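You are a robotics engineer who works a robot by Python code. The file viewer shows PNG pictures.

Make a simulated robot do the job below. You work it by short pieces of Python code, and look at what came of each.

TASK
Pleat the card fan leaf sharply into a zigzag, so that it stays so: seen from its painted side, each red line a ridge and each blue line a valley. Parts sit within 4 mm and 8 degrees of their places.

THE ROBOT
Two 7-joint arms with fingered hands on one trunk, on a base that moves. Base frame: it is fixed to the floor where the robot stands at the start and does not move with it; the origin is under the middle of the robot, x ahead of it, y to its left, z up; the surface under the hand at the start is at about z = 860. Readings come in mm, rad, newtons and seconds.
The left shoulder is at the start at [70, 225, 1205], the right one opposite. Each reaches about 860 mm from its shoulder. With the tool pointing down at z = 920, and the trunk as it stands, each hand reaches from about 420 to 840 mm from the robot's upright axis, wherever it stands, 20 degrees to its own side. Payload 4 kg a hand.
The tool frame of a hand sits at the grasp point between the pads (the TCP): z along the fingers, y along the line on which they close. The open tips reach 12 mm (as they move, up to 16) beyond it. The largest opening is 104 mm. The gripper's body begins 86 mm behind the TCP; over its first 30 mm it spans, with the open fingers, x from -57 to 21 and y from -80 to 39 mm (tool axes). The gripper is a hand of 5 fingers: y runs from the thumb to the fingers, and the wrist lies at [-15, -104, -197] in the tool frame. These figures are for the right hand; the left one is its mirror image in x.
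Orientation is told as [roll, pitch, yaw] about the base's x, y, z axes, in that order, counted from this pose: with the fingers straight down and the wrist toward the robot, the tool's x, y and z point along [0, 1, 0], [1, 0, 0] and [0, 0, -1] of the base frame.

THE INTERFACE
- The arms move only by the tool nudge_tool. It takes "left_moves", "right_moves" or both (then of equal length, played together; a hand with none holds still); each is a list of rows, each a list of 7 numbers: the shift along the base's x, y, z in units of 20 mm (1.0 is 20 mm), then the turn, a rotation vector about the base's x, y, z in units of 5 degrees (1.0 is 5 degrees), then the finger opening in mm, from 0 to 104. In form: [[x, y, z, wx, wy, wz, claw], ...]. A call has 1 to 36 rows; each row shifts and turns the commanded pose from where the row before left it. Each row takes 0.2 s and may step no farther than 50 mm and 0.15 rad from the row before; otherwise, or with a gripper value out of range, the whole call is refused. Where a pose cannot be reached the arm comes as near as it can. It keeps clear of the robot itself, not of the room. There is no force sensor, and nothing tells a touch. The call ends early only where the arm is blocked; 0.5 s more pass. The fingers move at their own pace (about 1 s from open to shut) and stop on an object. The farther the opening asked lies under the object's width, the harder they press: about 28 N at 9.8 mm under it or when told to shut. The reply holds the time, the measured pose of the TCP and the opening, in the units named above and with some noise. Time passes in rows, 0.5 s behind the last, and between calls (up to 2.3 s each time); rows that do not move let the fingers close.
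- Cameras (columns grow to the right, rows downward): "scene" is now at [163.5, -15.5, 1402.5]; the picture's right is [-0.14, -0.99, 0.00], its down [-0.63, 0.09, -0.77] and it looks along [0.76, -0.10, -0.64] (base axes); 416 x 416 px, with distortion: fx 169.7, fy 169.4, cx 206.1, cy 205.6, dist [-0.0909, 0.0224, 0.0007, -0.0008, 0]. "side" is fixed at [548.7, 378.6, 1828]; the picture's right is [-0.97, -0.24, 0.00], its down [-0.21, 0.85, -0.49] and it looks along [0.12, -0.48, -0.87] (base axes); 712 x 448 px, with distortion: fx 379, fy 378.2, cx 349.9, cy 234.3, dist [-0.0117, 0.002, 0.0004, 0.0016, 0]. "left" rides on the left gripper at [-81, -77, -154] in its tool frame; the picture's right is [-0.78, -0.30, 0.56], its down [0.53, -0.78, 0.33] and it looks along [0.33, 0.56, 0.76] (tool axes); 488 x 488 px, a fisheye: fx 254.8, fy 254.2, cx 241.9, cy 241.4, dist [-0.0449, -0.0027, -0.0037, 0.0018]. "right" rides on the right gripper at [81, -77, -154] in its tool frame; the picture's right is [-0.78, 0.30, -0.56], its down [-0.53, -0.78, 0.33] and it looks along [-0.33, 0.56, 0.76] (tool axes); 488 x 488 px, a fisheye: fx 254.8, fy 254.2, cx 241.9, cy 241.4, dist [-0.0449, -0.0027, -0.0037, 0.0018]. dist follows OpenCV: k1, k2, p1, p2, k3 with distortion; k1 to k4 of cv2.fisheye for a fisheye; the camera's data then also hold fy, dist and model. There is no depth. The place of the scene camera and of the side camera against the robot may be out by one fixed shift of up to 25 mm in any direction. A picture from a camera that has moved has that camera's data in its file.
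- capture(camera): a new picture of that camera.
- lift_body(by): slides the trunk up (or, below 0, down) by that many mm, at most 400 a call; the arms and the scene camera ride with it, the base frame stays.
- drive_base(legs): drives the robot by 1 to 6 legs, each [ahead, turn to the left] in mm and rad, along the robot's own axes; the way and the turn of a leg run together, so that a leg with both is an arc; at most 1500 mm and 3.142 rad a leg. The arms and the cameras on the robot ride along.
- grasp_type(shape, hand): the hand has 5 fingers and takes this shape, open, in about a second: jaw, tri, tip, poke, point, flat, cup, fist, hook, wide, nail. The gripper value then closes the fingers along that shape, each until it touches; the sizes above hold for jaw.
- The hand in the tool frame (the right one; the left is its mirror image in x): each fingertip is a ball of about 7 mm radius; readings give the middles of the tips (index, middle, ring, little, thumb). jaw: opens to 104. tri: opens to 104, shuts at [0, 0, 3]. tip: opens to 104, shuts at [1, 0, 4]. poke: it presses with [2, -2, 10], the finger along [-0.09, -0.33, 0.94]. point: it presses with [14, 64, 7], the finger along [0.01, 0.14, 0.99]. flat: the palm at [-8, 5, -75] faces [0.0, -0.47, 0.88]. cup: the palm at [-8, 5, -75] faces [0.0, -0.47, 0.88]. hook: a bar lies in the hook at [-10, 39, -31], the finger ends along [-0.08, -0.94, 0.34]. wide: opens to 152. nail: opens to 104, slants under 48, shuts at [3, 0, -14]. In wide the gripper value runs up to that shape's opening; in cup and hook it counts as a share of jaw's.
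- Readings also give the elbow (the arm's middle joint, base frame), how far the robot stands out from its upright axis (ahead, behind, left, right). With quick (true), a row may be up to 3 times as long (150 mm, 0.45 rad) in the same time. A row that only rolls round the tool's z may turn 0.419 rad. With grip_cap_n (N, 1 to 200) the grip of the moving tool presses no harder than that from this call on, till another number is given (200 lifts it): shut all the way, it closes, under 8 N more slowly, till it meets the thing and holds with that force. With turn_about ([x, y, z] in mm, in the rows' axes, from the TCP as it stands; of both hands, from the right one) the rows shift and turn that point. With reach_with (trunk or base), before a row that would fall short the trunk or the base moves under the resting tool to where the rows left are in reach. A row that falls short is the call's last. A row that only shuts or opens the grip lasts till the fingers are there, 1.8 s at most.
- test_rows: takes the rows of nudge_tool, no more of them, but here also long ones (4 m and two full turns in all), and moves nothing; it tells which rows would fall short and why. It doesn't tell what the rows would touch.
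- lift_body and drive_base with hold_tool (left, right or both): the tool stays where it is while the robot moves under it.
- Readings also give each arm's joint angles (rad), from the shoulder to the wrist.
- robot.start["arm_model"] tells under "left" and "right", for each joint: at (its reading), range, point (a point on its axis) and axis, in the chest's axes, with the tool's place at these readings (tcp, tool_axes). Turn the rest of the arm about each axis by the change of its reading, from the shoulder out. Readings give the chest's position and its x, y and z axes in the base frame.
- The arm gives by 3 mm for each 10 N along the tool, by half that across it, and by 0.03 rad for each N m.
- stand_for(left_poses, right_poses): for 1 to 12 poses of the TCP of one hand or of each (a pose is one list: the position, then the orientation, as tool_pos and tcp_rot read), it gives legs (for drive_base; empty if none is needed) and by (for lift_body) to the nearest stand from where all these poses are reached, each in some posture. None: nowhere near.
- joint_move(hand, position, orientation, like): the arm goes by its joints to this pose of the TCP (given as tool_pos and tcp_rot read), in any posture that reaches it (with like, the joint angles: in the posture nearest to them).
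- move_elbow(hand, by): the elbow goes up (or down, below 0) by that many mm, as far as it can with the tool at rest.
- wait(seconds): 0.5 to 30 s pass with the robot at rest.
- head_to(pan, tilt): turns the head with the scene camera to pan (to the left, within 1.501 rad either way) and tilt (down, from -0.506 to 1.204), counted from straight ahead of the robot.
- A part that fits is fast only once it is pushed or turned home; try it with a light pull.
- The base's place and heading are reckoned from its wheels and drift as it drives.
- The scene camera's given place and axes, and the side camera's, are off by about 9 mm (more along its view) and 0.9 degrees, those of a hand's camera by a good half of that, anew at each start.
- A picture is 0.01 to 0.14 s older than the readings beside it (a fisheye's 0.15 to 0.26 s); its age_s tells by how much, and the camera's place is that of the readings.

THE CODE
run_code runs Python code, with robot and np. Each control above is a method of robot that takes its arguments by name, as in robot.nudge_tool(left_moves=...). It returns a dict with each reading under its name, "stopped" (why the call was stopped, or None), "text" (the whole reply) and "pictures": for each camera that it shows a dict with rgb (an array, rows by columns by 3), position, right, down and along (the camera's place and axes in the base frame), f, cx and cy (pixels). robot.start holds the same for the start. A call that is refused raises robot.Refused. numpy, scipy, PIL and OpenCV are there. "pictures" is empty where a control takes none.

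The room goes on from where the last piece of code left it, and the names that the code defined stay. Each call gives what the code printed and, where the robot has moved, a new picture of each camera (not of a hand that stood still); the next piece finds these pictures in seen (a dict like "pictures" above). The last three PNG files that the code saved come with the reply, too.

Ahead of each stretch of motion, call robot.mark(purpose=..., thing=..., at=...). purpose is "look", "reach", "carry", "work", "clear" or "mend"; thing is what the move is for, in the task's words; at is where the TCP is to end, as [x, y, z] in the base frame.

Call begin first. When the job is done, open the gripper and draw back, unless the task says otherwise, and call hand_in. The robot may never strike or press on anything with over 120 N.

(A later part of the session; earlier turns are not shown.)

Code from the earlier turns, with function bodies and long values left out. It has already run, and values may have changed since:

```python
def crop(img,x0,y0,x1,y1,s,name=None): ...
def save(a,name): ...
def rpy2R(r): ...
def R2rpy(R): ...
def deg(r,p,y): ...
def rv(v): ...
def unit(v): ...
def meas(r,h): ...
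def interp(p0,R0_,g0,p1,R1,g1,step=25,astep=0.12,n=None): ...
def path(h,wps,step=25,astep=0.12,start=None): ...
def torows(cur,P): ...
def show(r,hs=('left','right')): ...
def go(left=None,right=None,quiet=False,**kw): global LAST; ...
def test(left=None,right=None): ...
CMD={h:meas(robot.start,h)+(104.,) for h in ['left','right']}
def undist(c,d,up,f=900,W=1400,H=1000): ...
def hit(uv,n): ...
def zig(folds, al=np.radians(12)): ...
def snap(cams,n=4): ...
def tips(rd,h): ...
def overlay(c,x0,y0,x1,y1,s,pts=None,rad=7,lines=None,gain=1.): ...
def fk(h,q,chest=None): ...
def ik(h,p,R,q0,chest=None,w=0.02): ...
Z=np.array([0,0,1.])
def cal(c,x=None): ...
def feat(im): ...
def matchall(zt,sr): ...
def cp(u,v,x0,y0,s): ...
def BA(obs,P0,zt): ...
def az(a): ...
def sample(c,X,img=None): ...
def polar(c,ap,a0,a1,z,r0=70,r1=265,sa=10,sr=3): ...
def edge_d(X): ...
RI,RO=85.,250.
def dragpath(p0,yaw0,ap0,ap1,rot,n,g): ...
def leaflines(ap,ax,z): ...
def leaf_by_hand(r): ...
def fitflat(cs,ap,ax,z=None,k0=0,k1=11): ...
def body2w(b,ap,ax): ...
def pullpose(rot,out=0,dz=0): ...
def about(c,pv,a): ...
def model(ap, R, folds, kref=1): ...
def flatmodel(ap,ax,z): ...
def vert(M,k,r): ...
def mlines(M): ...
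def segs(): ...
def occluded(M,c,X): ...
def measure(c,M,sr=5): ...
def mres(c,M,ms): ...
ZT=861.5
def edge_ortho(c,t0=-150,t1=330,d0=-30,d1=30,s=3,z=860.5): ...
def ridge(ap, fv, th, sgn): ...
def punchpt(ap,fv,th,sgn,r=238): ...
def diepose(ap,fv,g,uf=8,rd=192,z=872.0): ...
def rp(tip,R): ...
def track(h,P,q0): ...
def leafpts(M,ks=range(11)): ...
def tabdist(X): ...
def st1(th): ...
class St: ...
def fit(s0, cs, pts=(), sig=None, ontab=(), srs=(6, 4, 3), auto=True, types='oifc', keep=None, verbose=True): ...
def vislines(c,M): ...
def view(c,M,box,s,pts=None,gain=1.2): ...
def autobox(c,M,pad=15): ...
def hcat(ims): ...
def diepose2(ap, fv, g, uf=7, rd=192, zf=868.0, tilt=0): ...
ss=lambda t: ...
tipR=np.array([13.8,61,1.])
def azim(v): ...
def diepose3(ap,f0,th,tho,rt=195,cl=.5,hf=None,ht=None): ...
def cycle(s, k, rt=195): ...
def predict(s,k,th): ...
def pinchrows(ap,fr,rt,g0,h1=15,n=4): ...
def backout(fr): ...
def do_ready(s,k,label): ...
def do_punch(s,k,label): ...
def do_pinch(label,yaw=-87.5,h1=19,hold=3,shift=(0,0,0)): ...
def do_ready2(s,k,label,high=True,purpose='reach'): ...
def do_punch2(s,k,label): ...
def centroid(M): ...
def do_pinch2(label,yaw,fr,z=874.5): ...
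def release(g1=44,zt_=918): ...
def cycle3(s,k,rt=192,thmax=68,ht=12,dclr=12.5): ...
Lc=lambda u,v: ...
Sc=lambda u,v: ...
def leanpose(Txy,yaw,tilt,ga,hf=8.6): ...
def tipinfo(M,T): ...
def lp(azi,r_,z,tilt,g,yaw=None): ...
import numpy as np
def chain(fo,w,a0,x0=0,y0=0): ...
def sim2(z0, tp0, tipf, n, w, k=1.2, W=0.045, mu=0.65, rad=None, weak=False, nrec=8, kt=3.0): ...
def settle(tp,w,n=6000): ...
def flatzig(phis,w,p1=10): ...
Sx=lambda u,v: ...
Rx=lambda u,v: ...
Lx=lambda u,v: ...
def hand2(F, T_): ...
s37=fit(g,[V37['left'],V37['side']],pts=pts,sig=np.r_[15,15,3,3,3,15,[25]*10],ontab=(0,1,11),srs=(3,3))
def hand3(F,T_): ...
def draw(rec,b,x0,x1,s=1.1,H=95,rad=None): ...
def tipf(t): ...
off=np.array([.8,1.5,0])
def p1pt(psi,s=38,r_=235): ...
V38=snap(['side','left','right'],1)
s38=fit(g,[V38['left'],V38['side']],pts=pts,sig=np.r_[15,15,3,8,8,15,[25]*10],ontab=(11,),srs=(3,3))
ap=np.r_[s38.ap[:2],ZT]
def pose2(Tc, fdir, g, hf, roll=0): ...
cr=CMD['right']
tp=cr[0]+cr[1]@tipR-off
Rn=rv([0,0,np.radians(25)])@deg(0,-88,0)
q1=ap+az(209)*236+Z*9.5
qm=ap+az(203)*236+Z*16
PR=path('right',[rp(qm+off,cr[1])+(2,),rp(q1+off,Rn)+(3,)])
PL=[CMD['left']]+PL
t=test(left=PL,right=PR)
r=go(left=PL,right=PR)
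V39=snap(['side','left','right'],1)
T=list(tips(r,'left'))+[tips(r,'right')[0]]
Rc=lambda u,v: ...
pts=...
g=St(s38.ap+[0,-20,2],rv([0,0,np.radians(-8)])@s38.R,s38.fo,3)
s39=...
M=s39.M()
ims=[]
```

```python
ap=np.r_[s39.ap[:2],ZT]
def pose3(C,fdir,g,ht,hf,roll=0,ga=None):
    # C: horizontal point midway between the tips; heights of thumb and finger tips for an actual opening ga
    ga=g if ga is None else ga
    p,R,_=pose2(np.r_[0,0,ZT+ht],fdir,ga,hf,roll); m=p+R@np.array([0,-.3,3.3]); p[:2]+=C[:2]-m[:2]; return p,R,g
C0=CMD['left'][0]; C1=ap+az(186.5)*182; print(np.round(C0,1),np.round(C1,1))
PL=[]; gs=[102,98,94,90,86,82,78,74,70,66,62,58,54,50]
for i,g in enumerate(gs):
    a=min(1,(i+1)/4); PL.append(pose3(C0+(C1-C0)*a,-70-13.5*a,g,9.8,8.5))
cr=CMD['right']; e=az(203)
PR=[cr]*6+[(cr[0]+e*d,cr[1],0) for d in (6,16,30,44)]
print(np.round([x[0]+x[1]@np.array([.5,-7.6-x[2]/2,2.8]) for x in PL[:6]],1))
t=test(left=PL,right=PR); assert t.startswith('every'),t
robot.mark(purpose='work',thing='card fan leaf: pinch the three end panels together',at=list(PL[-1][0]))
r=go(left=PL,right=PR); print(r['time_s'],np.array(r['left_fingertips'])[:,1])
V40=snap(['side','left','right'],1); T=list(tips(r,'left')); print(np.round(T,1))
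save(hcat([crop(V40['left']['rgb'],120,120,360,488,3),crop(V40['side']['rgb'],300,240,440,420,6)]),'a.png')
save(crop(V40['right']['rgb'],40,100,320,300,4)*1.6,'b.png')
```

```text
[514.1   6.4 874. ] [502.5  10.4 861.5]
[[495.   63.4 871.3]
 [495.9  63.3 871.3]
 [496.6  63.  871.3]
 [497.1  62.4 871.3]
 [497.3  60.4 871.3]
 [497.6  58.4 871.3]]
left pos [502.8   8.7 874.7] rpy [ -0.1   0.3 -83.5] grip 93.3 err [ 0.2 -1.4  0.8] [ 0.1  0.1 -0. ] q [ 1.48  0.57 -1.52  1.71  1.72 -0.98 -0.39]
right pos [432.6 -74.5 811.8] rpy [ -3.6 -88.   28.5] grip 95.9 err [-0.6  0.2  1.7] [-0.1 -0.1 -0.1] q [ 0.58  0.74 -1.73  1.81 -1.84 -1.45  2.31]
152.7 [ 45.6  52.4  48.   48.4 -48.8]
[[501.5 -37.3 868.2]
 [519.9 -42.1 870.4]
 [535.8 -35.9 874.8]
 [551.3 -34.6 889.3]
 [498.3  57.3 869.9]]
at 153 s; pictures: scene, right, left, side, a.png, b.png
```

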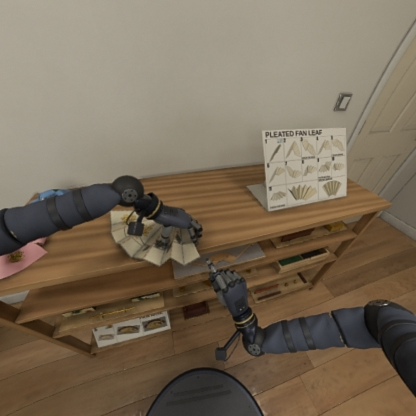

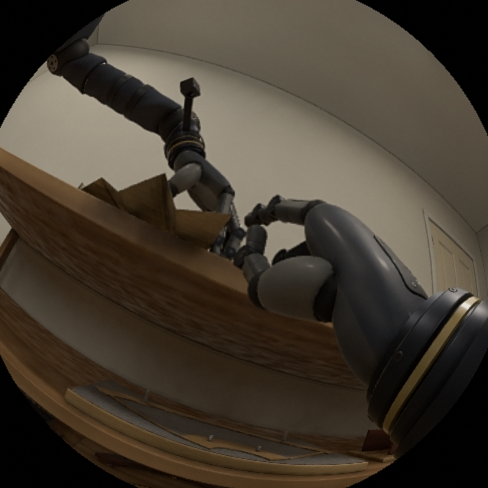

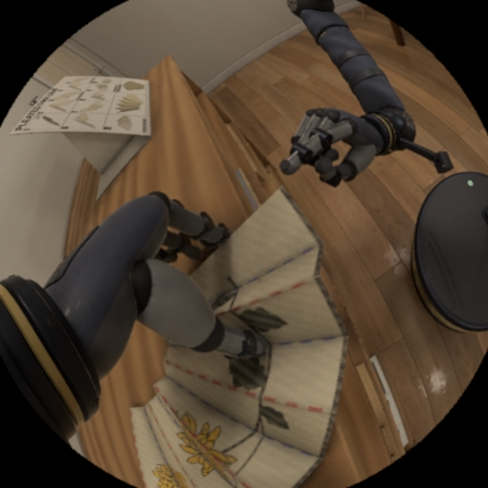

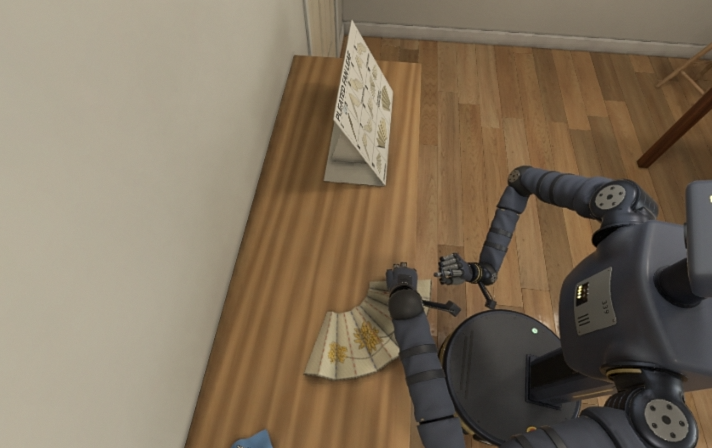

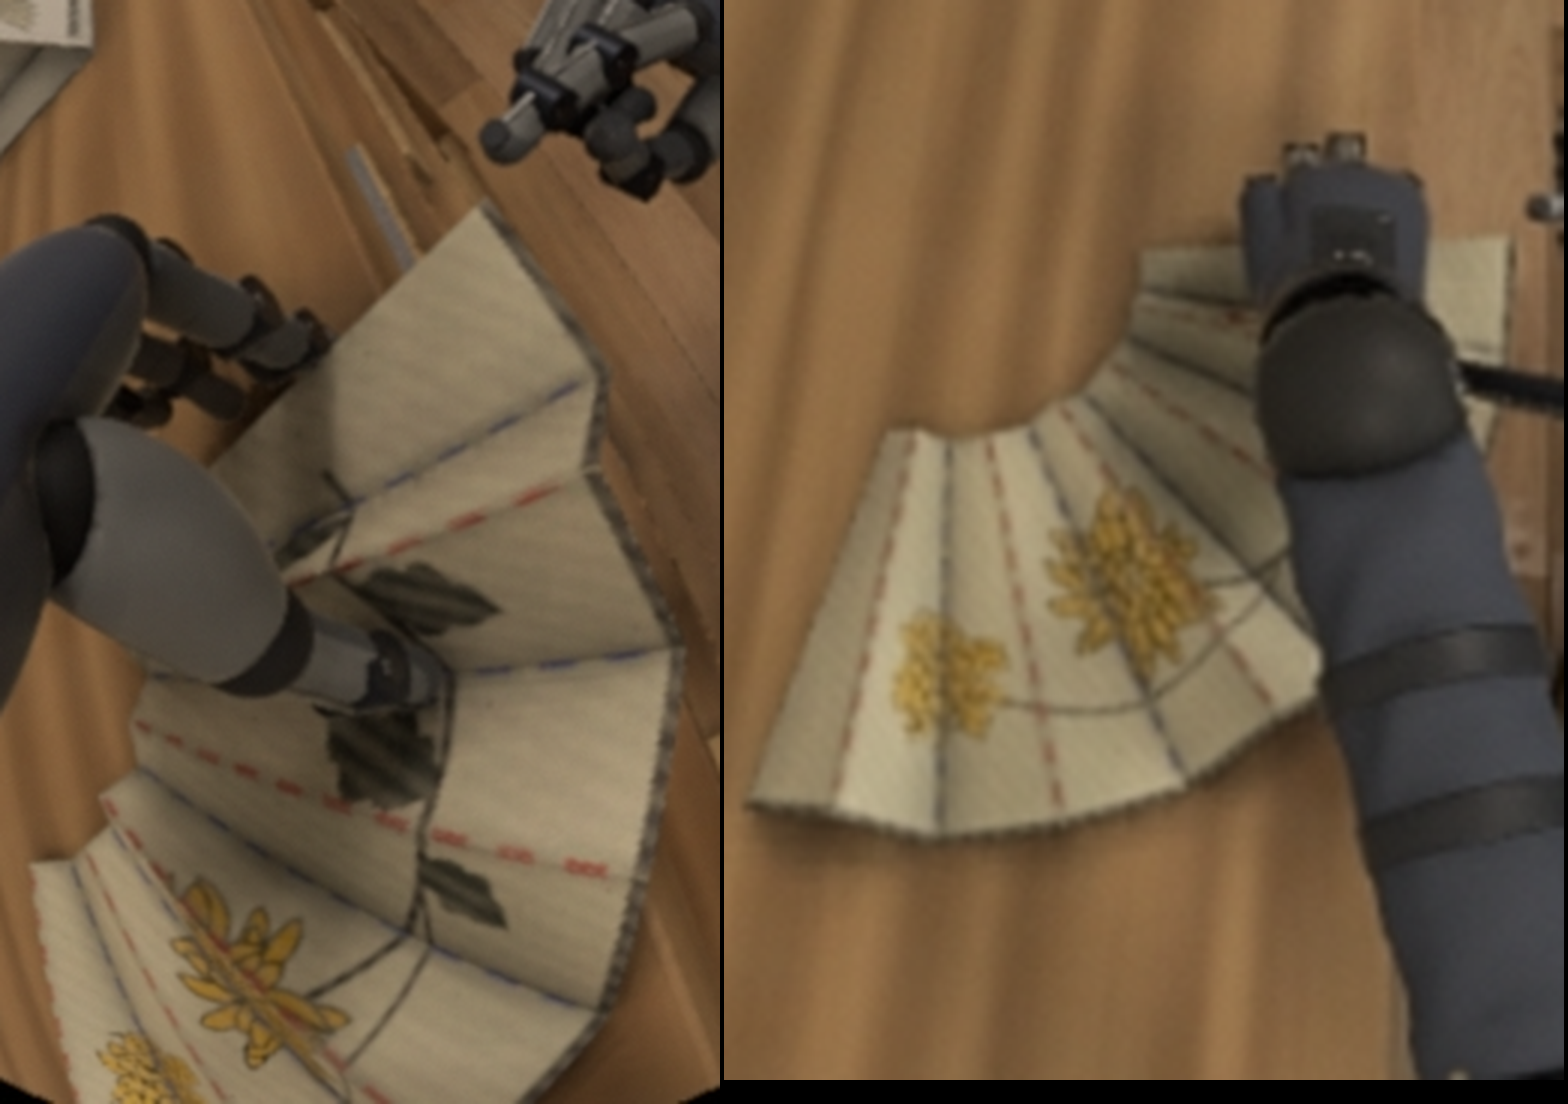

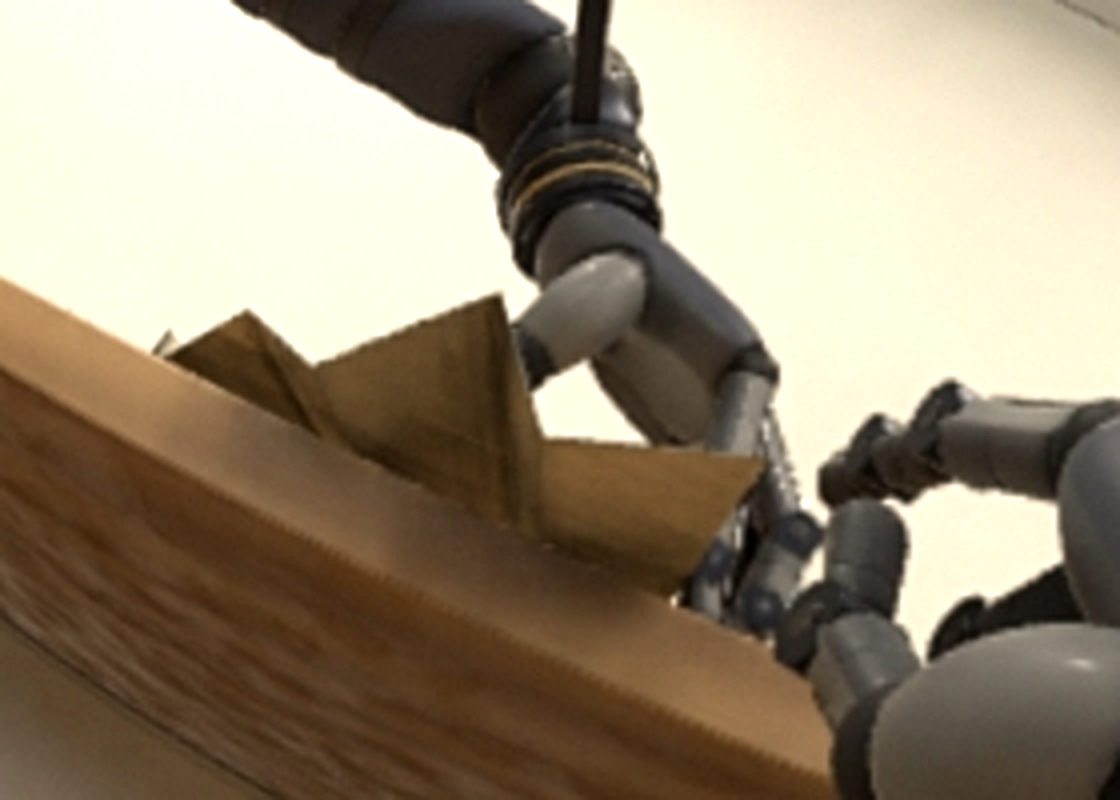

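```python
Sc=lambda u,v:cp(u-724,v,300,240,6)
pts=[(0,0,RO,Lc(486,200)),(0,1,RO,Lc(608,373)),(0,2,RO,Lc(598,468)),(0,3,RO,Lc(686,645)),(0,4,RO,Lc(647,877)),(0,5,RO,Lc(608,1016)),(0,10,RI,Lc(29,862)),(0,9,RI,Lc(72,861)),(0,6,RI,Lc(98,793)),(0,5,RI,Lc(137,770)),(0,4,RI,Lc(130,723)),
(1,0,RI,Sc(1140,252)),(1,0,RO,Sc(1514,236)),(1,9,RO,Sc(941,840)),(1,7,RO,Sc(1192,791)),(1,11,RI,Sc(887,429)),(1,11,RO,Sc(743,807)),
(2,2,RO,Rc(501,293)),(2,3,RO,Rc(316,366)),(2,4,RO,Rc(246,310)),(2,1,RO,Rc(543,437)),(2,0,RO,Rc(765,457))]
g=St(s39.ap+[0,-10,0],rv([0,0,np.radians(-3)])@s39.R,s39.fo,3); g.fo[:4]=[-70,100,-80,62]
s40=fit(g,[V40['left'],V40['side'],V40['right']],pts=pts,sig=np.r_[25,25,3,25,25,25,[25]*10],ontab=(11,),srs=(3,3),keep=lambda i,m:i<2)
M=s40.M(); ims=[]
for c in s40.C[:2]:
    b=autobox(c,M,25); sc=850/max(b[2]-b[0],b[3]-b[1]); ims.append(view(c,M,b,sc,T))
save(hcat(ims),'a.png'); tipinfo(M,T); print(edge_d(centroid(M)),r['left_fingertips'])
```

```text
apex [682.1  17.1 862.8] edge_d 206.5 folds [-73.8  97.9 -72.8  45.4 -68.2  78.7 -43.   20.6 -51.6  78.4]
 azim [-165.8 -176.7  175.4  167.6  156.5  145.5  137.   127.1  115.2  103.5   94.    84.9]
 z_out [21.1 -0.5 38.9 -0.8 19.7 -0.7 36.2  6.5 13.7  1.7 33.9 -0.4]
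 z_in [ 8.1  0.7 14.1  0.6  7.6  0.6 13.2  3.1  5.5  1.5 12.4  0.7]
 d_out [-41.  -42.8 -35.1 -28.4  -7.1  21.1  49.5  83.6 131.2 180.9 222.1 261.3]
 sd folds [0.9 0.6 0.9 1.  1.5 1.4 3.5 3.1 2.2 1.9] rms 0.67 [34, 55, 0]
 pt res [0.8 1.6 0.6 0.5 0.6 0.5 0.5 0.6 0.7 1.3 0.4 0.4 0.1 0.6 0.8 0.2 0.1 0.4 0.9 0.4 0.4 0.4]
r 189 az 196.8 h 6.7 ['P1 n=-12.1 s0=-3.7 s1=42.7']
r 173 az 200.0 h 8.9 []
r 156 az 199.9 h 13.3 []
r 143 az 201.6 h 27.8 []
r 188 az 167.6 h 8.4 ['P3 n=5.5 s0=32.6 s1=6.7', 'P4 n=8.0 s0=3.2 s1=35.9']
102.0976993250084 [[-6.5, 45.6, 6.2], [11.3, 52.4, 4.0], [27.8, 48.0, -0.4], [43.3, 48.4, -14.9], [1.0, -48.8, 5.1]]
at 153 s; pictures: a.png
```

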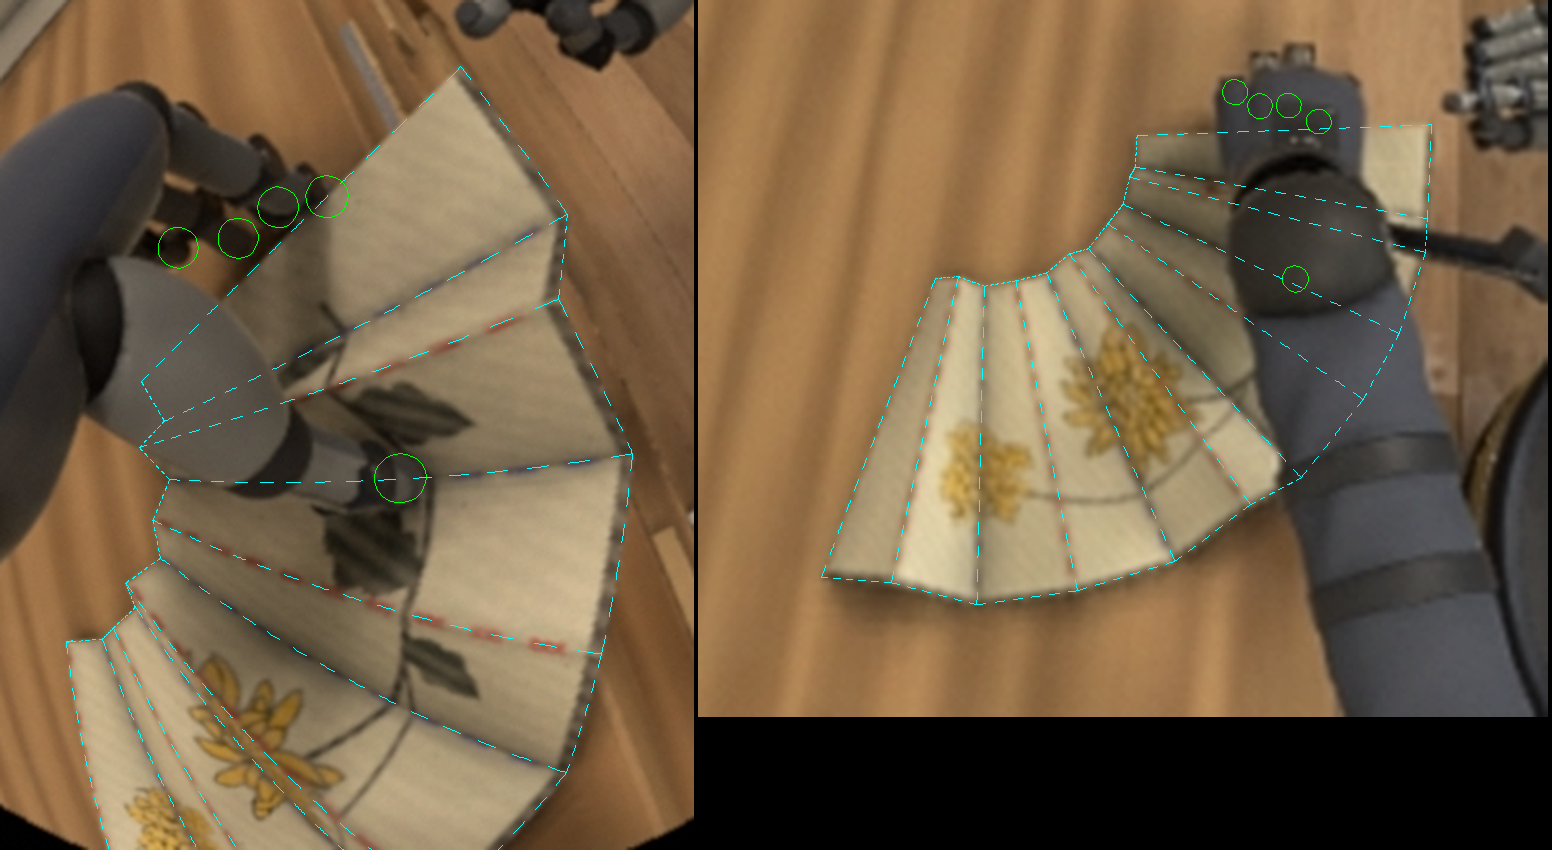

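```python
def tipsep(r):
    F=np.array(r['left_fingertips']); return F[0,1]-F[4,1]
def posefor(C,fdir,Ft,Tt,ht,hf,roll=0):
    mk=lambda t: rv([0,0,np.radians(fdir)])@deg(0,t,0)@rv([0,np.radians(roll),0])
    t=0
    for i in range(8): t+=np.degrees((ht+(mk(t)@(Ft-Tt))[2]-hf)/(Ft[1]-Tt[1]))
    R=mk(t); p=np.r_[C[:2],0]; p[2]=ZT+ht-(R@Tt)[2]+.5; return p,R,t
def squeeze(r,Cf,fdf,seps,hts,hfs,stop,rate=7,n=6,maxit=8,roll=0,g=0):
    for it in range(maxit):
        F=np.array(r['left_fingertips']); s=tipsep(r); s1=max(stop,s-rate*(n*.2+.3)); d=(s-s1)/2
        Ft=F[0]-[0,d,0]; Tt=F[4]+[0,d,0]; sp=np.array(seps)[::-1]
        p,R,t=posefor(Cf(s1),fdf(s1),Ft,Tt,np.interp(s1,sp,hts[::-1]),np.interp(s1,sp,hfs[::-1]),roll); c=CMD['left']
        P=[(a,b,g) for a,b,_ in interp(c[0],c[1],0,p,R,0,n=n)]
        t0=r['time_s']; r=go(left=P,quiet=True); T=tips(r,'left'); s2=tipsep(r); rate=np.clip(.5*rate+.5*(s-s2)/(n*.2+.6),1,15)
        print('t',r['time_s'],'sep %.1f'%s2,'y',np.array(r['left_fingertips'])[:,1],'h',np.round(T[:,2]-ZT,1),'tilt %.1f'%t,'err',np.round(meas(r,'left')[0]-p,1))
        if s2<=stop+1 or s-s2<1.5 or r['stopped']: break
    return r
C=CMD['left'][0].copy()
robot.mark(purpose='work',thing='card fan leaf: pinch the three end panels together',at=list(C+Z*6))
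r=squeeze(r,lambda s:C,lambda s:-84.5,[94,80,60,40,20],[12,13,14.5,16,16],[8.5,9.5,12,15,16],60,maxit=4)
V41=snap(['side','left','right'],1); T=list(tips(r,'left'))
save(hcat([crop(V41['left']['rgb'],120,120,360,488,3),crop(V41['side']['rgb'],300,240,440,420,6)]),'a.png')
save(crop(V41['right']['rgb'],40,100,320,300,4)*1.6,'b.png')
```

```text
t 154.4 sep 90.2 y [ 44.6  52.4  48.   48.4 -45.6] h [ 8.4 10.3 14.9 29.4 13.3] tilt 1.6 err [ 0.  -1.4 -1.3]
t 156.1 sep 90.2 y [ 44.6  52.4  48.   48.4 -45.6] h [ 9.5 11.5 15.9 30.4 12.8] tilt 0.8 err [ 0.2 -1.8 -0.4]
at 156 s; pictures: scene, left, side, a.png, b.png
```

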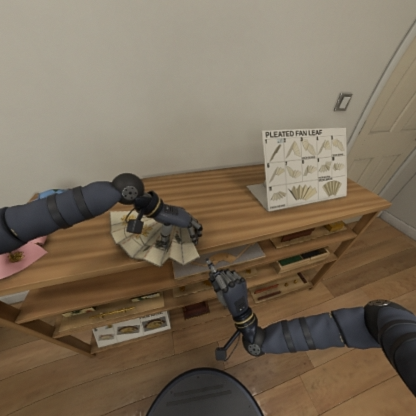

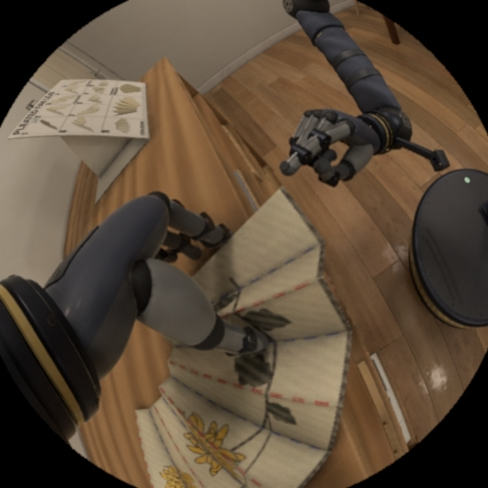

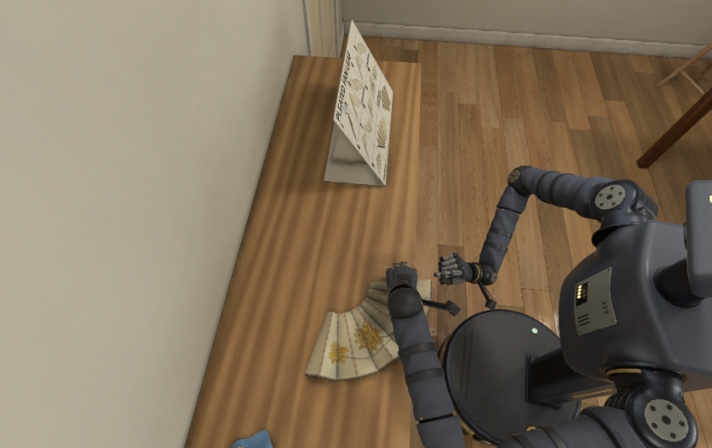

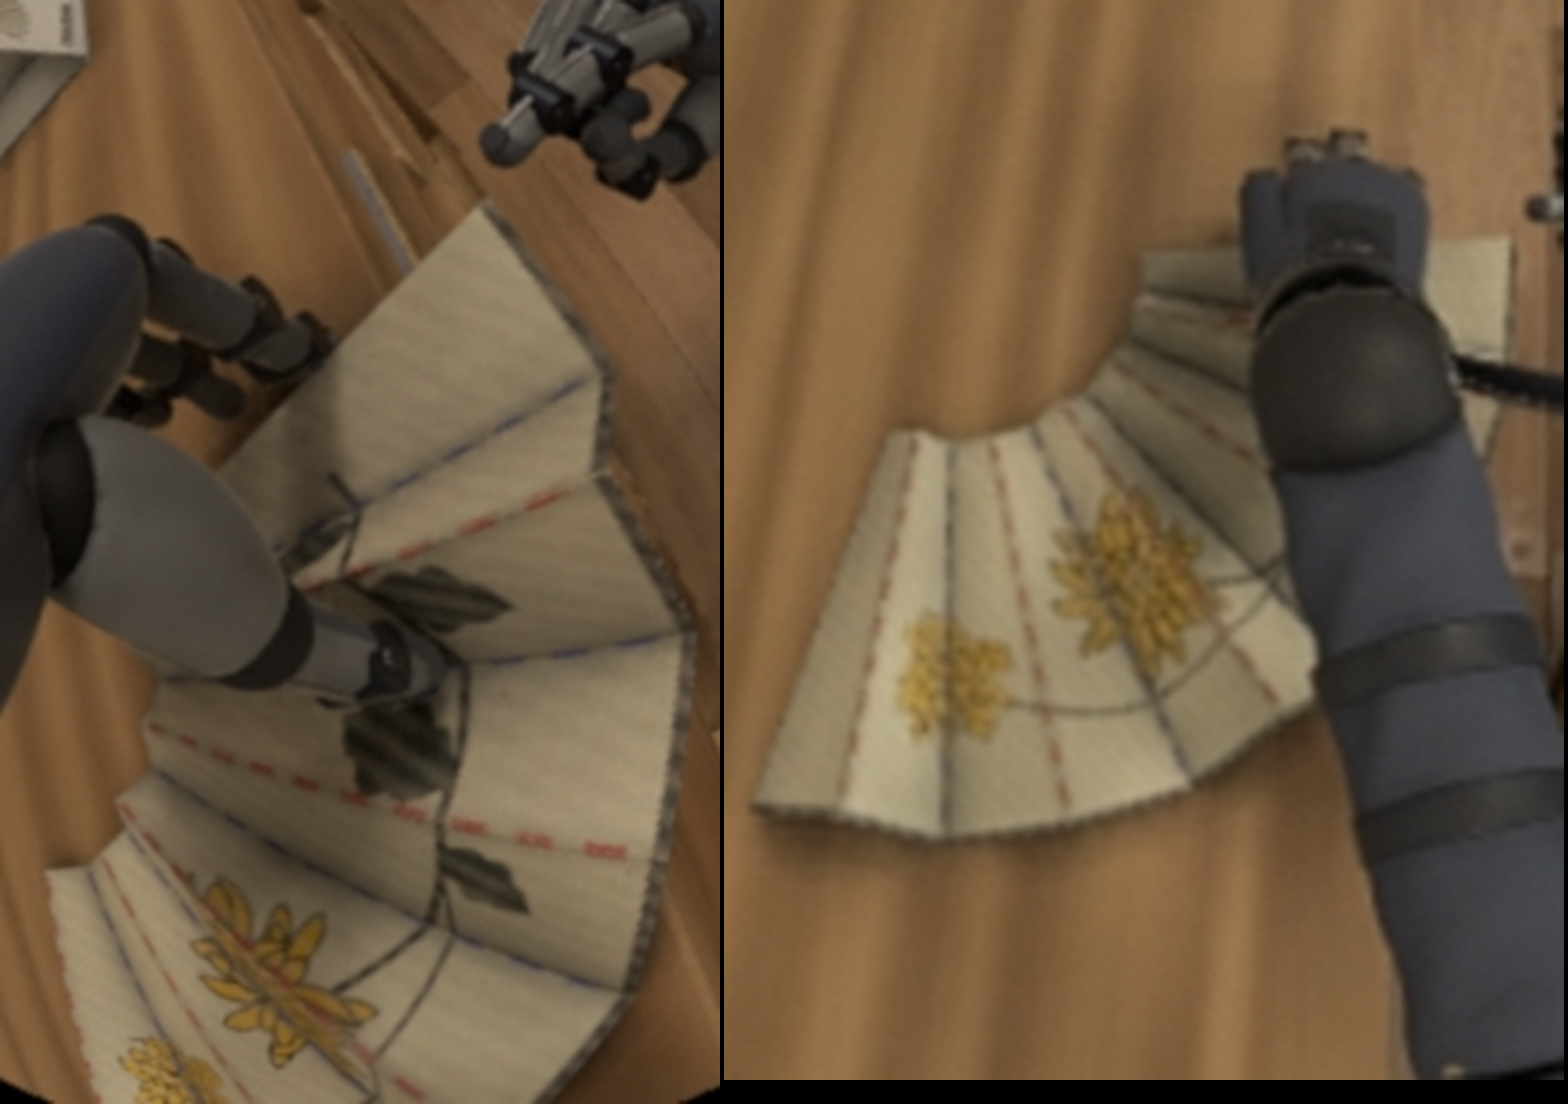

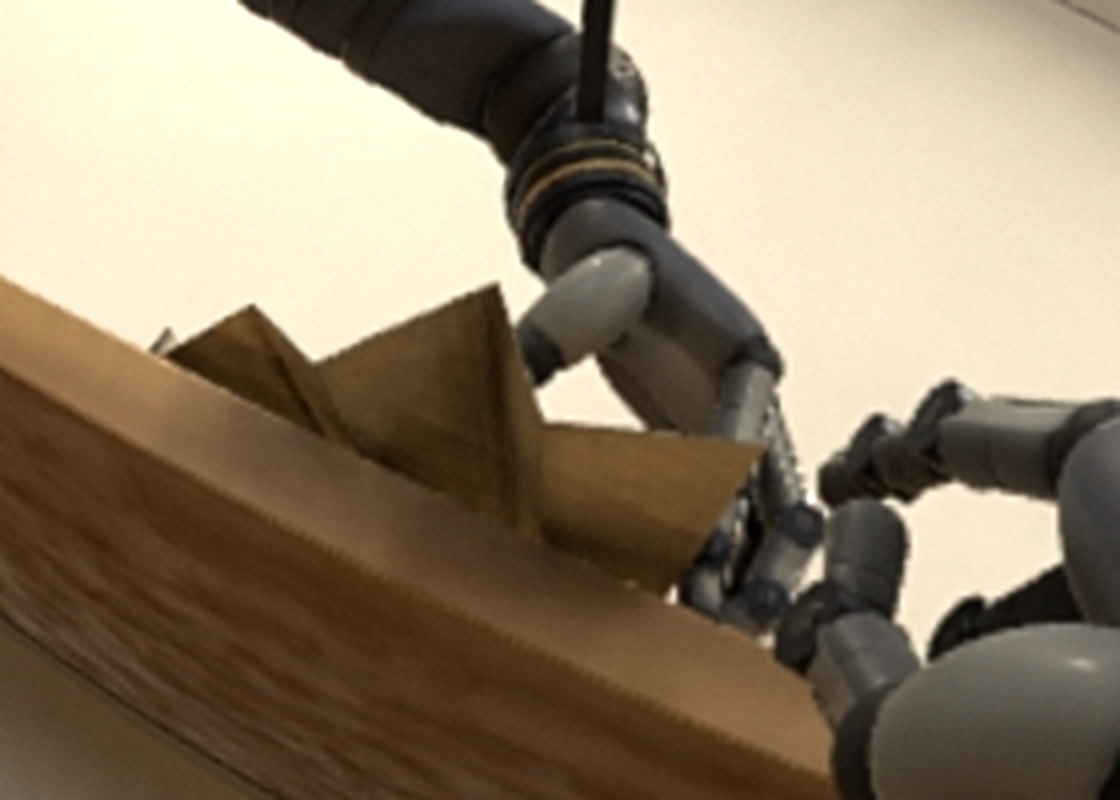

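```python
c=CMD['left']
print(r['text'])
r=go(left=[c]*5,grip_cap_n=25,quiet=True); print(r['time_s'],tipsep(r),r['left_fingertips'],r['left_grip_width'])
print(r['text'][:300])
```

```text
time_s: 156.1
left_tool_pos: [502.8, 8.3, 877.6]
left_tcp_rot: [-0.001, 0.012, -1.478]
left_grip_width: 91.8
left_shape: jaw
left_fingertips: [[-5.8, 44.6, 6.1], [11.3, 52.4, 4.0], [27.8, 48.0, -0.4], [43.3, 48.4, -14.9], [-0.6, -45.6, 3.8]]
left_joint angles: [1.482, 0.564, -1.508, 1.698, 1.737, -1.004, -0.414]
left_elbow: [357.2, 387.1, 1069.8]
right_tool_pos: [432.8, -74.4, 811.7]
right_tcp_rot: [-0.06, -1.534, 0.495]
right_grip_width: 95.9
right_shape: point
right_fingertips: [[13.7, 62.2, -0.7], [-9.5, -7.0, -56.6], [-24.6, -10.7, -63.3], [-36.9, -10.7, -66.5], [18.3, 31.2, -26.1]]
right_joint angles: [0.583, 0.744, -1.733, 1.812, -1.843, -1.45, 2.313]
right_elbow: [206.2, -434.1, 878.5]
left joints allow a turn about the tool's z of: [2.618, -3.142]
trunk travel left (down, up): [-590.0, 350.0]
robot x, y, heading: [2.2, 0.8, -0.003]
stands out: [567.0, 270.0, 451.0, 504.0]
chest position: [0.4, -0.2, 1094.8]
chest axes: [[1.0, 0.0, -0.0001], [0.0, 1.0, 0.0], [0.0001, 0.0, 1.0]]
head pan, tilt: [-0.136, 0.693]
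157.6 90.3 [[-5.2, 44.9, 7.0], [11.3, 52.4, 4.0], [27.8, 48.0, -0.4], [43.3, 48.4, -14.9], [0.9, -45.4, 3.6]] 91.7
time_s: 157.6
left_tool_pos: [502.9, 8.3, 877.4]
left_tcp_rot: [0.001, 0.015, -1.477]
left_grip_width: 91.7
left_shape: jaw
left_fingertips: [[-5.2, 44.9, 7.0], [11.3, 52.4, 4.0], [27.8, 48.0, -0.4], [43.3, 48.4, -14.9], [0.9, -45.4, 3.6]]
left_joint angles: [1.482, 0.564, -1.508, 1.698, 1.737, -1.0
at 158 s; pictures: scene, side
```

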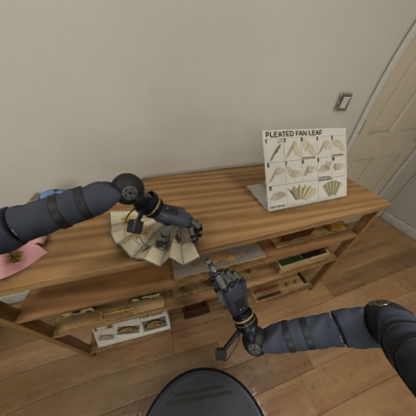

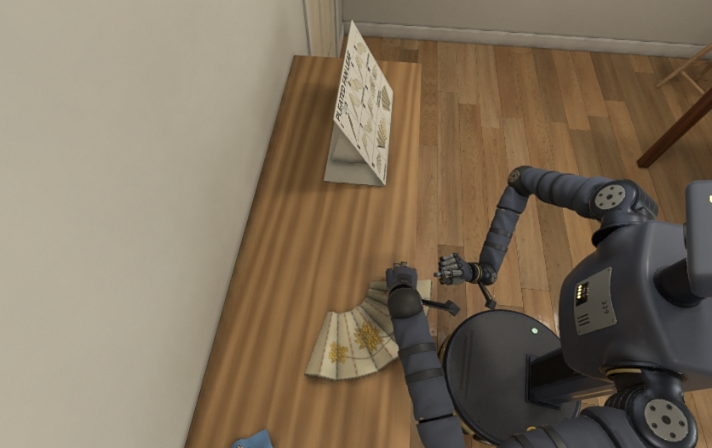

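```python
c=CMD['left']
r=go(left=[(c[0],c[1],40.)]+[(c[0],c[1],0.)]*2,grip_cap_n=200,quiet=True); print(r['time_s'],tipsep(r),r['left_fingertips'],r['left_grip_width'])
```

```text
158.7 90.2 [[-5.4, 44.1, 7.8], [10.2, 50.5, 3.6], [28.4, 47.3, 0.8], [42.4, 47.2, -14.8], [-0.7, -46.1, 4.2]] 91.8
at 159 s; pictures: scene, side
```

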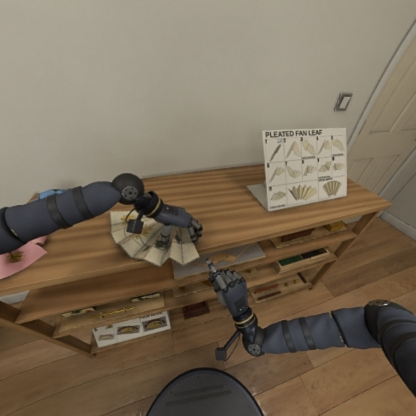

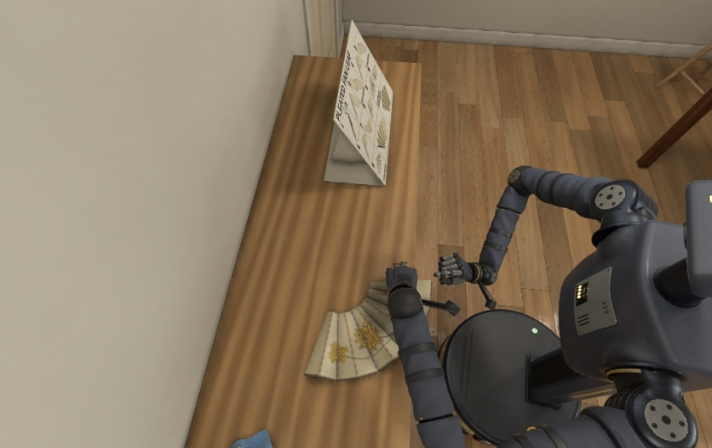

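```python
c=CMD['left']; R1=rv([0,0,np.radians(-84.5)])@deg(0,0.3,0)
print(np.round(tips(r,'left')[:,2]-ZT,1))
r=go(left=[(c[0]-Z*1.2,R1,0.),(c[0]-Z*2.4,R1,0.)]+[(c[0]-Z*2.4,R1,0.)]*3,quiet=True); print(r['time_s'],tipsep(r),r['left_fingertips'],r['left_grip_width'],np.round(tips(r,'left')[:,2]-ZT,1),np.round(meas(r,'left')[0]-CMD['left'][0],1))
r=robot.wait(seconds=1); print(r['time_s'],tipsep(r),r['left_fingertips'],r['left_grip_width'])
```

```text
[ 7.5 11.6 14.4 30.  12.3]
160.2 90.3 [[-6.2, 44.3, 7.8], [10.2, 50.5, 3.6], [28.4, 47.3, 0.8], [42.4, 47.2, -14.8], [1.8, -46.0, 4.4]] 91.9 [ 6.4 10.5 13.3 28.9 10.4] [ 1.  -1.5  0.4]
161.2 90.1 [[-6.3, 44.1, 7.5], [10.2, 50.5, 3.6], [28.4, 47.3, 0.8], [42.4, 47.2, -14.8], [1.8, -46.0, 4.4]] 91.9
at 161 s; pictures: scene, side
```

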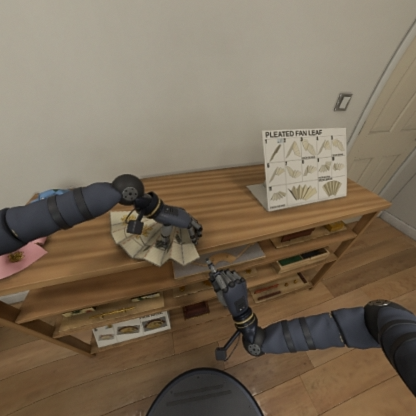

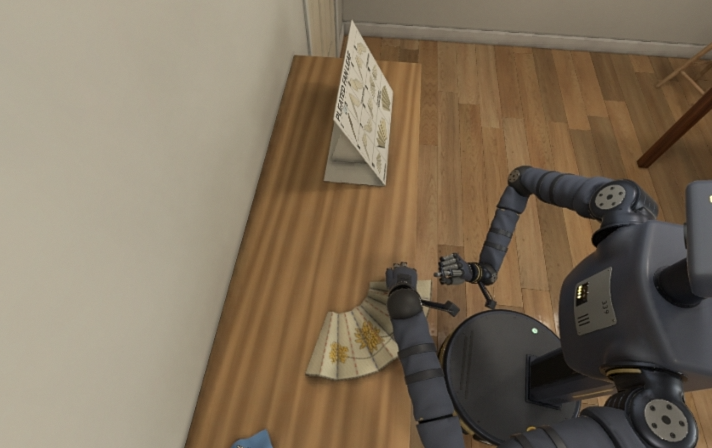

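```python
ap=np.r_[s40.ap[:2],ZT]; f1=183.6
cr=CMD['right']; Rn=rv([0,0,np.radians(18)])@deg(0,-88,0)
q1=p1pt(31,40,233); print(np.round(q1,1),edge_d(q1),np.round(cr[0]+cr[1]@tipR,1))
qa=p1pt(14,44,233)+az(195)*26; qb=p1pt(16,44,233)
PR=path('right',[rp(qa+off,Rn)+(2,),rp(qb+off,Rn)+(2,),rp(q1+off,Rn)+(2,)])
Tc=tips(r,'left')[4]; Tc[2]=ZT+12.5; Tc[1]+=1.5
c=CMD['left']; PL=[c]*5
p1,R1,_=pose2(Tc,-77,100,13)
PL+=[(c[0]+Z*2,c[1],0.)]+[(p,R,100.) for p,R,_ in interp(c[0]+Z*2,c[1],0,p1,R1,0,n=2)]+[(p1,R1,100.)]
PL+=[(p1,R1,0.)]*6
print(np.round(p1,1),np.round(np.degrees(R2rpy(R1)),1))
t=test(left=PL,right=PR); assert t.startswith('every'),t
robot.mark(purpose='mend',thing='card fan leaf: grip the three end panels anew',at=list(p1))
r=go(left=PL,right=PR); print(r['time_s'],tipsep(r),r['left_fingertips'],r['left_grip_width'],np.round(tips(r,'left')[:,2]-ZT,1))
r=robot.wait(seconds=1); LAST=r; print(r['time_s'],tipsep(r),r['left_fingertips'],r['left_grip_width'])
V42=snap(['side','left','right'],1); T=list(tips(r,'left'))+[tips(r,'right')[0]]
save(hcat([crop(V42['left']['rgb'],120,120,360,488,3),crop(V42['side']['rgb'],300,240,440,420,6)]),'a.png')
save(crop(V42['right']['rgb'],40,100,320,300,4)*1.6,'b.png')
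```

```text
[451.9 -35.5 875.8] -28.575803557688175 [430.2 -60.9 871. ]
[513.5  -0.2 877.6] [  0.   -0.7 -77. ]
left pos [512.6  -1.3 877.3] rpy [ -0.1  -0.7 -76.9] grip 81.8 err [-0.9 -1.1 -0.3] [0.  0.1 0.1] q [ 1.48  0.56 -1.52  1.71  1.64 -0.94 -0.24]
right pos [453.6 -49.5 815.3] rpy [ -3.3 -87.9  21.2] grip 95.9 err [-0.4 -1.4  0.4] [-0.1  0.1 -0.1] q [ 0.55  0.62 -1.66  1.77 -1.77 -1.46  2.16]
164.9 109.6 [[-5.7, 55.7, 4.3], [11.5, 31.6, 4.0], [28.4, 28.7, -0.5], [43.3, 42.5, -11.9], [1.4, -53.9, 3.0]] 81.8 [12.2 12.2 16.6 28.1 12.2]
165.9 110.30000000000001 [[-5.7, 55.7, 4.3], [11.5, 16.1, 4.1], [28.2, 27.6, -0.2], [43.3, 42.5, -11.9], [1.0, -54.6, 1.8]] 74.1
at 167 s; pictures: scene, right, left, side, a.png, b.png
```

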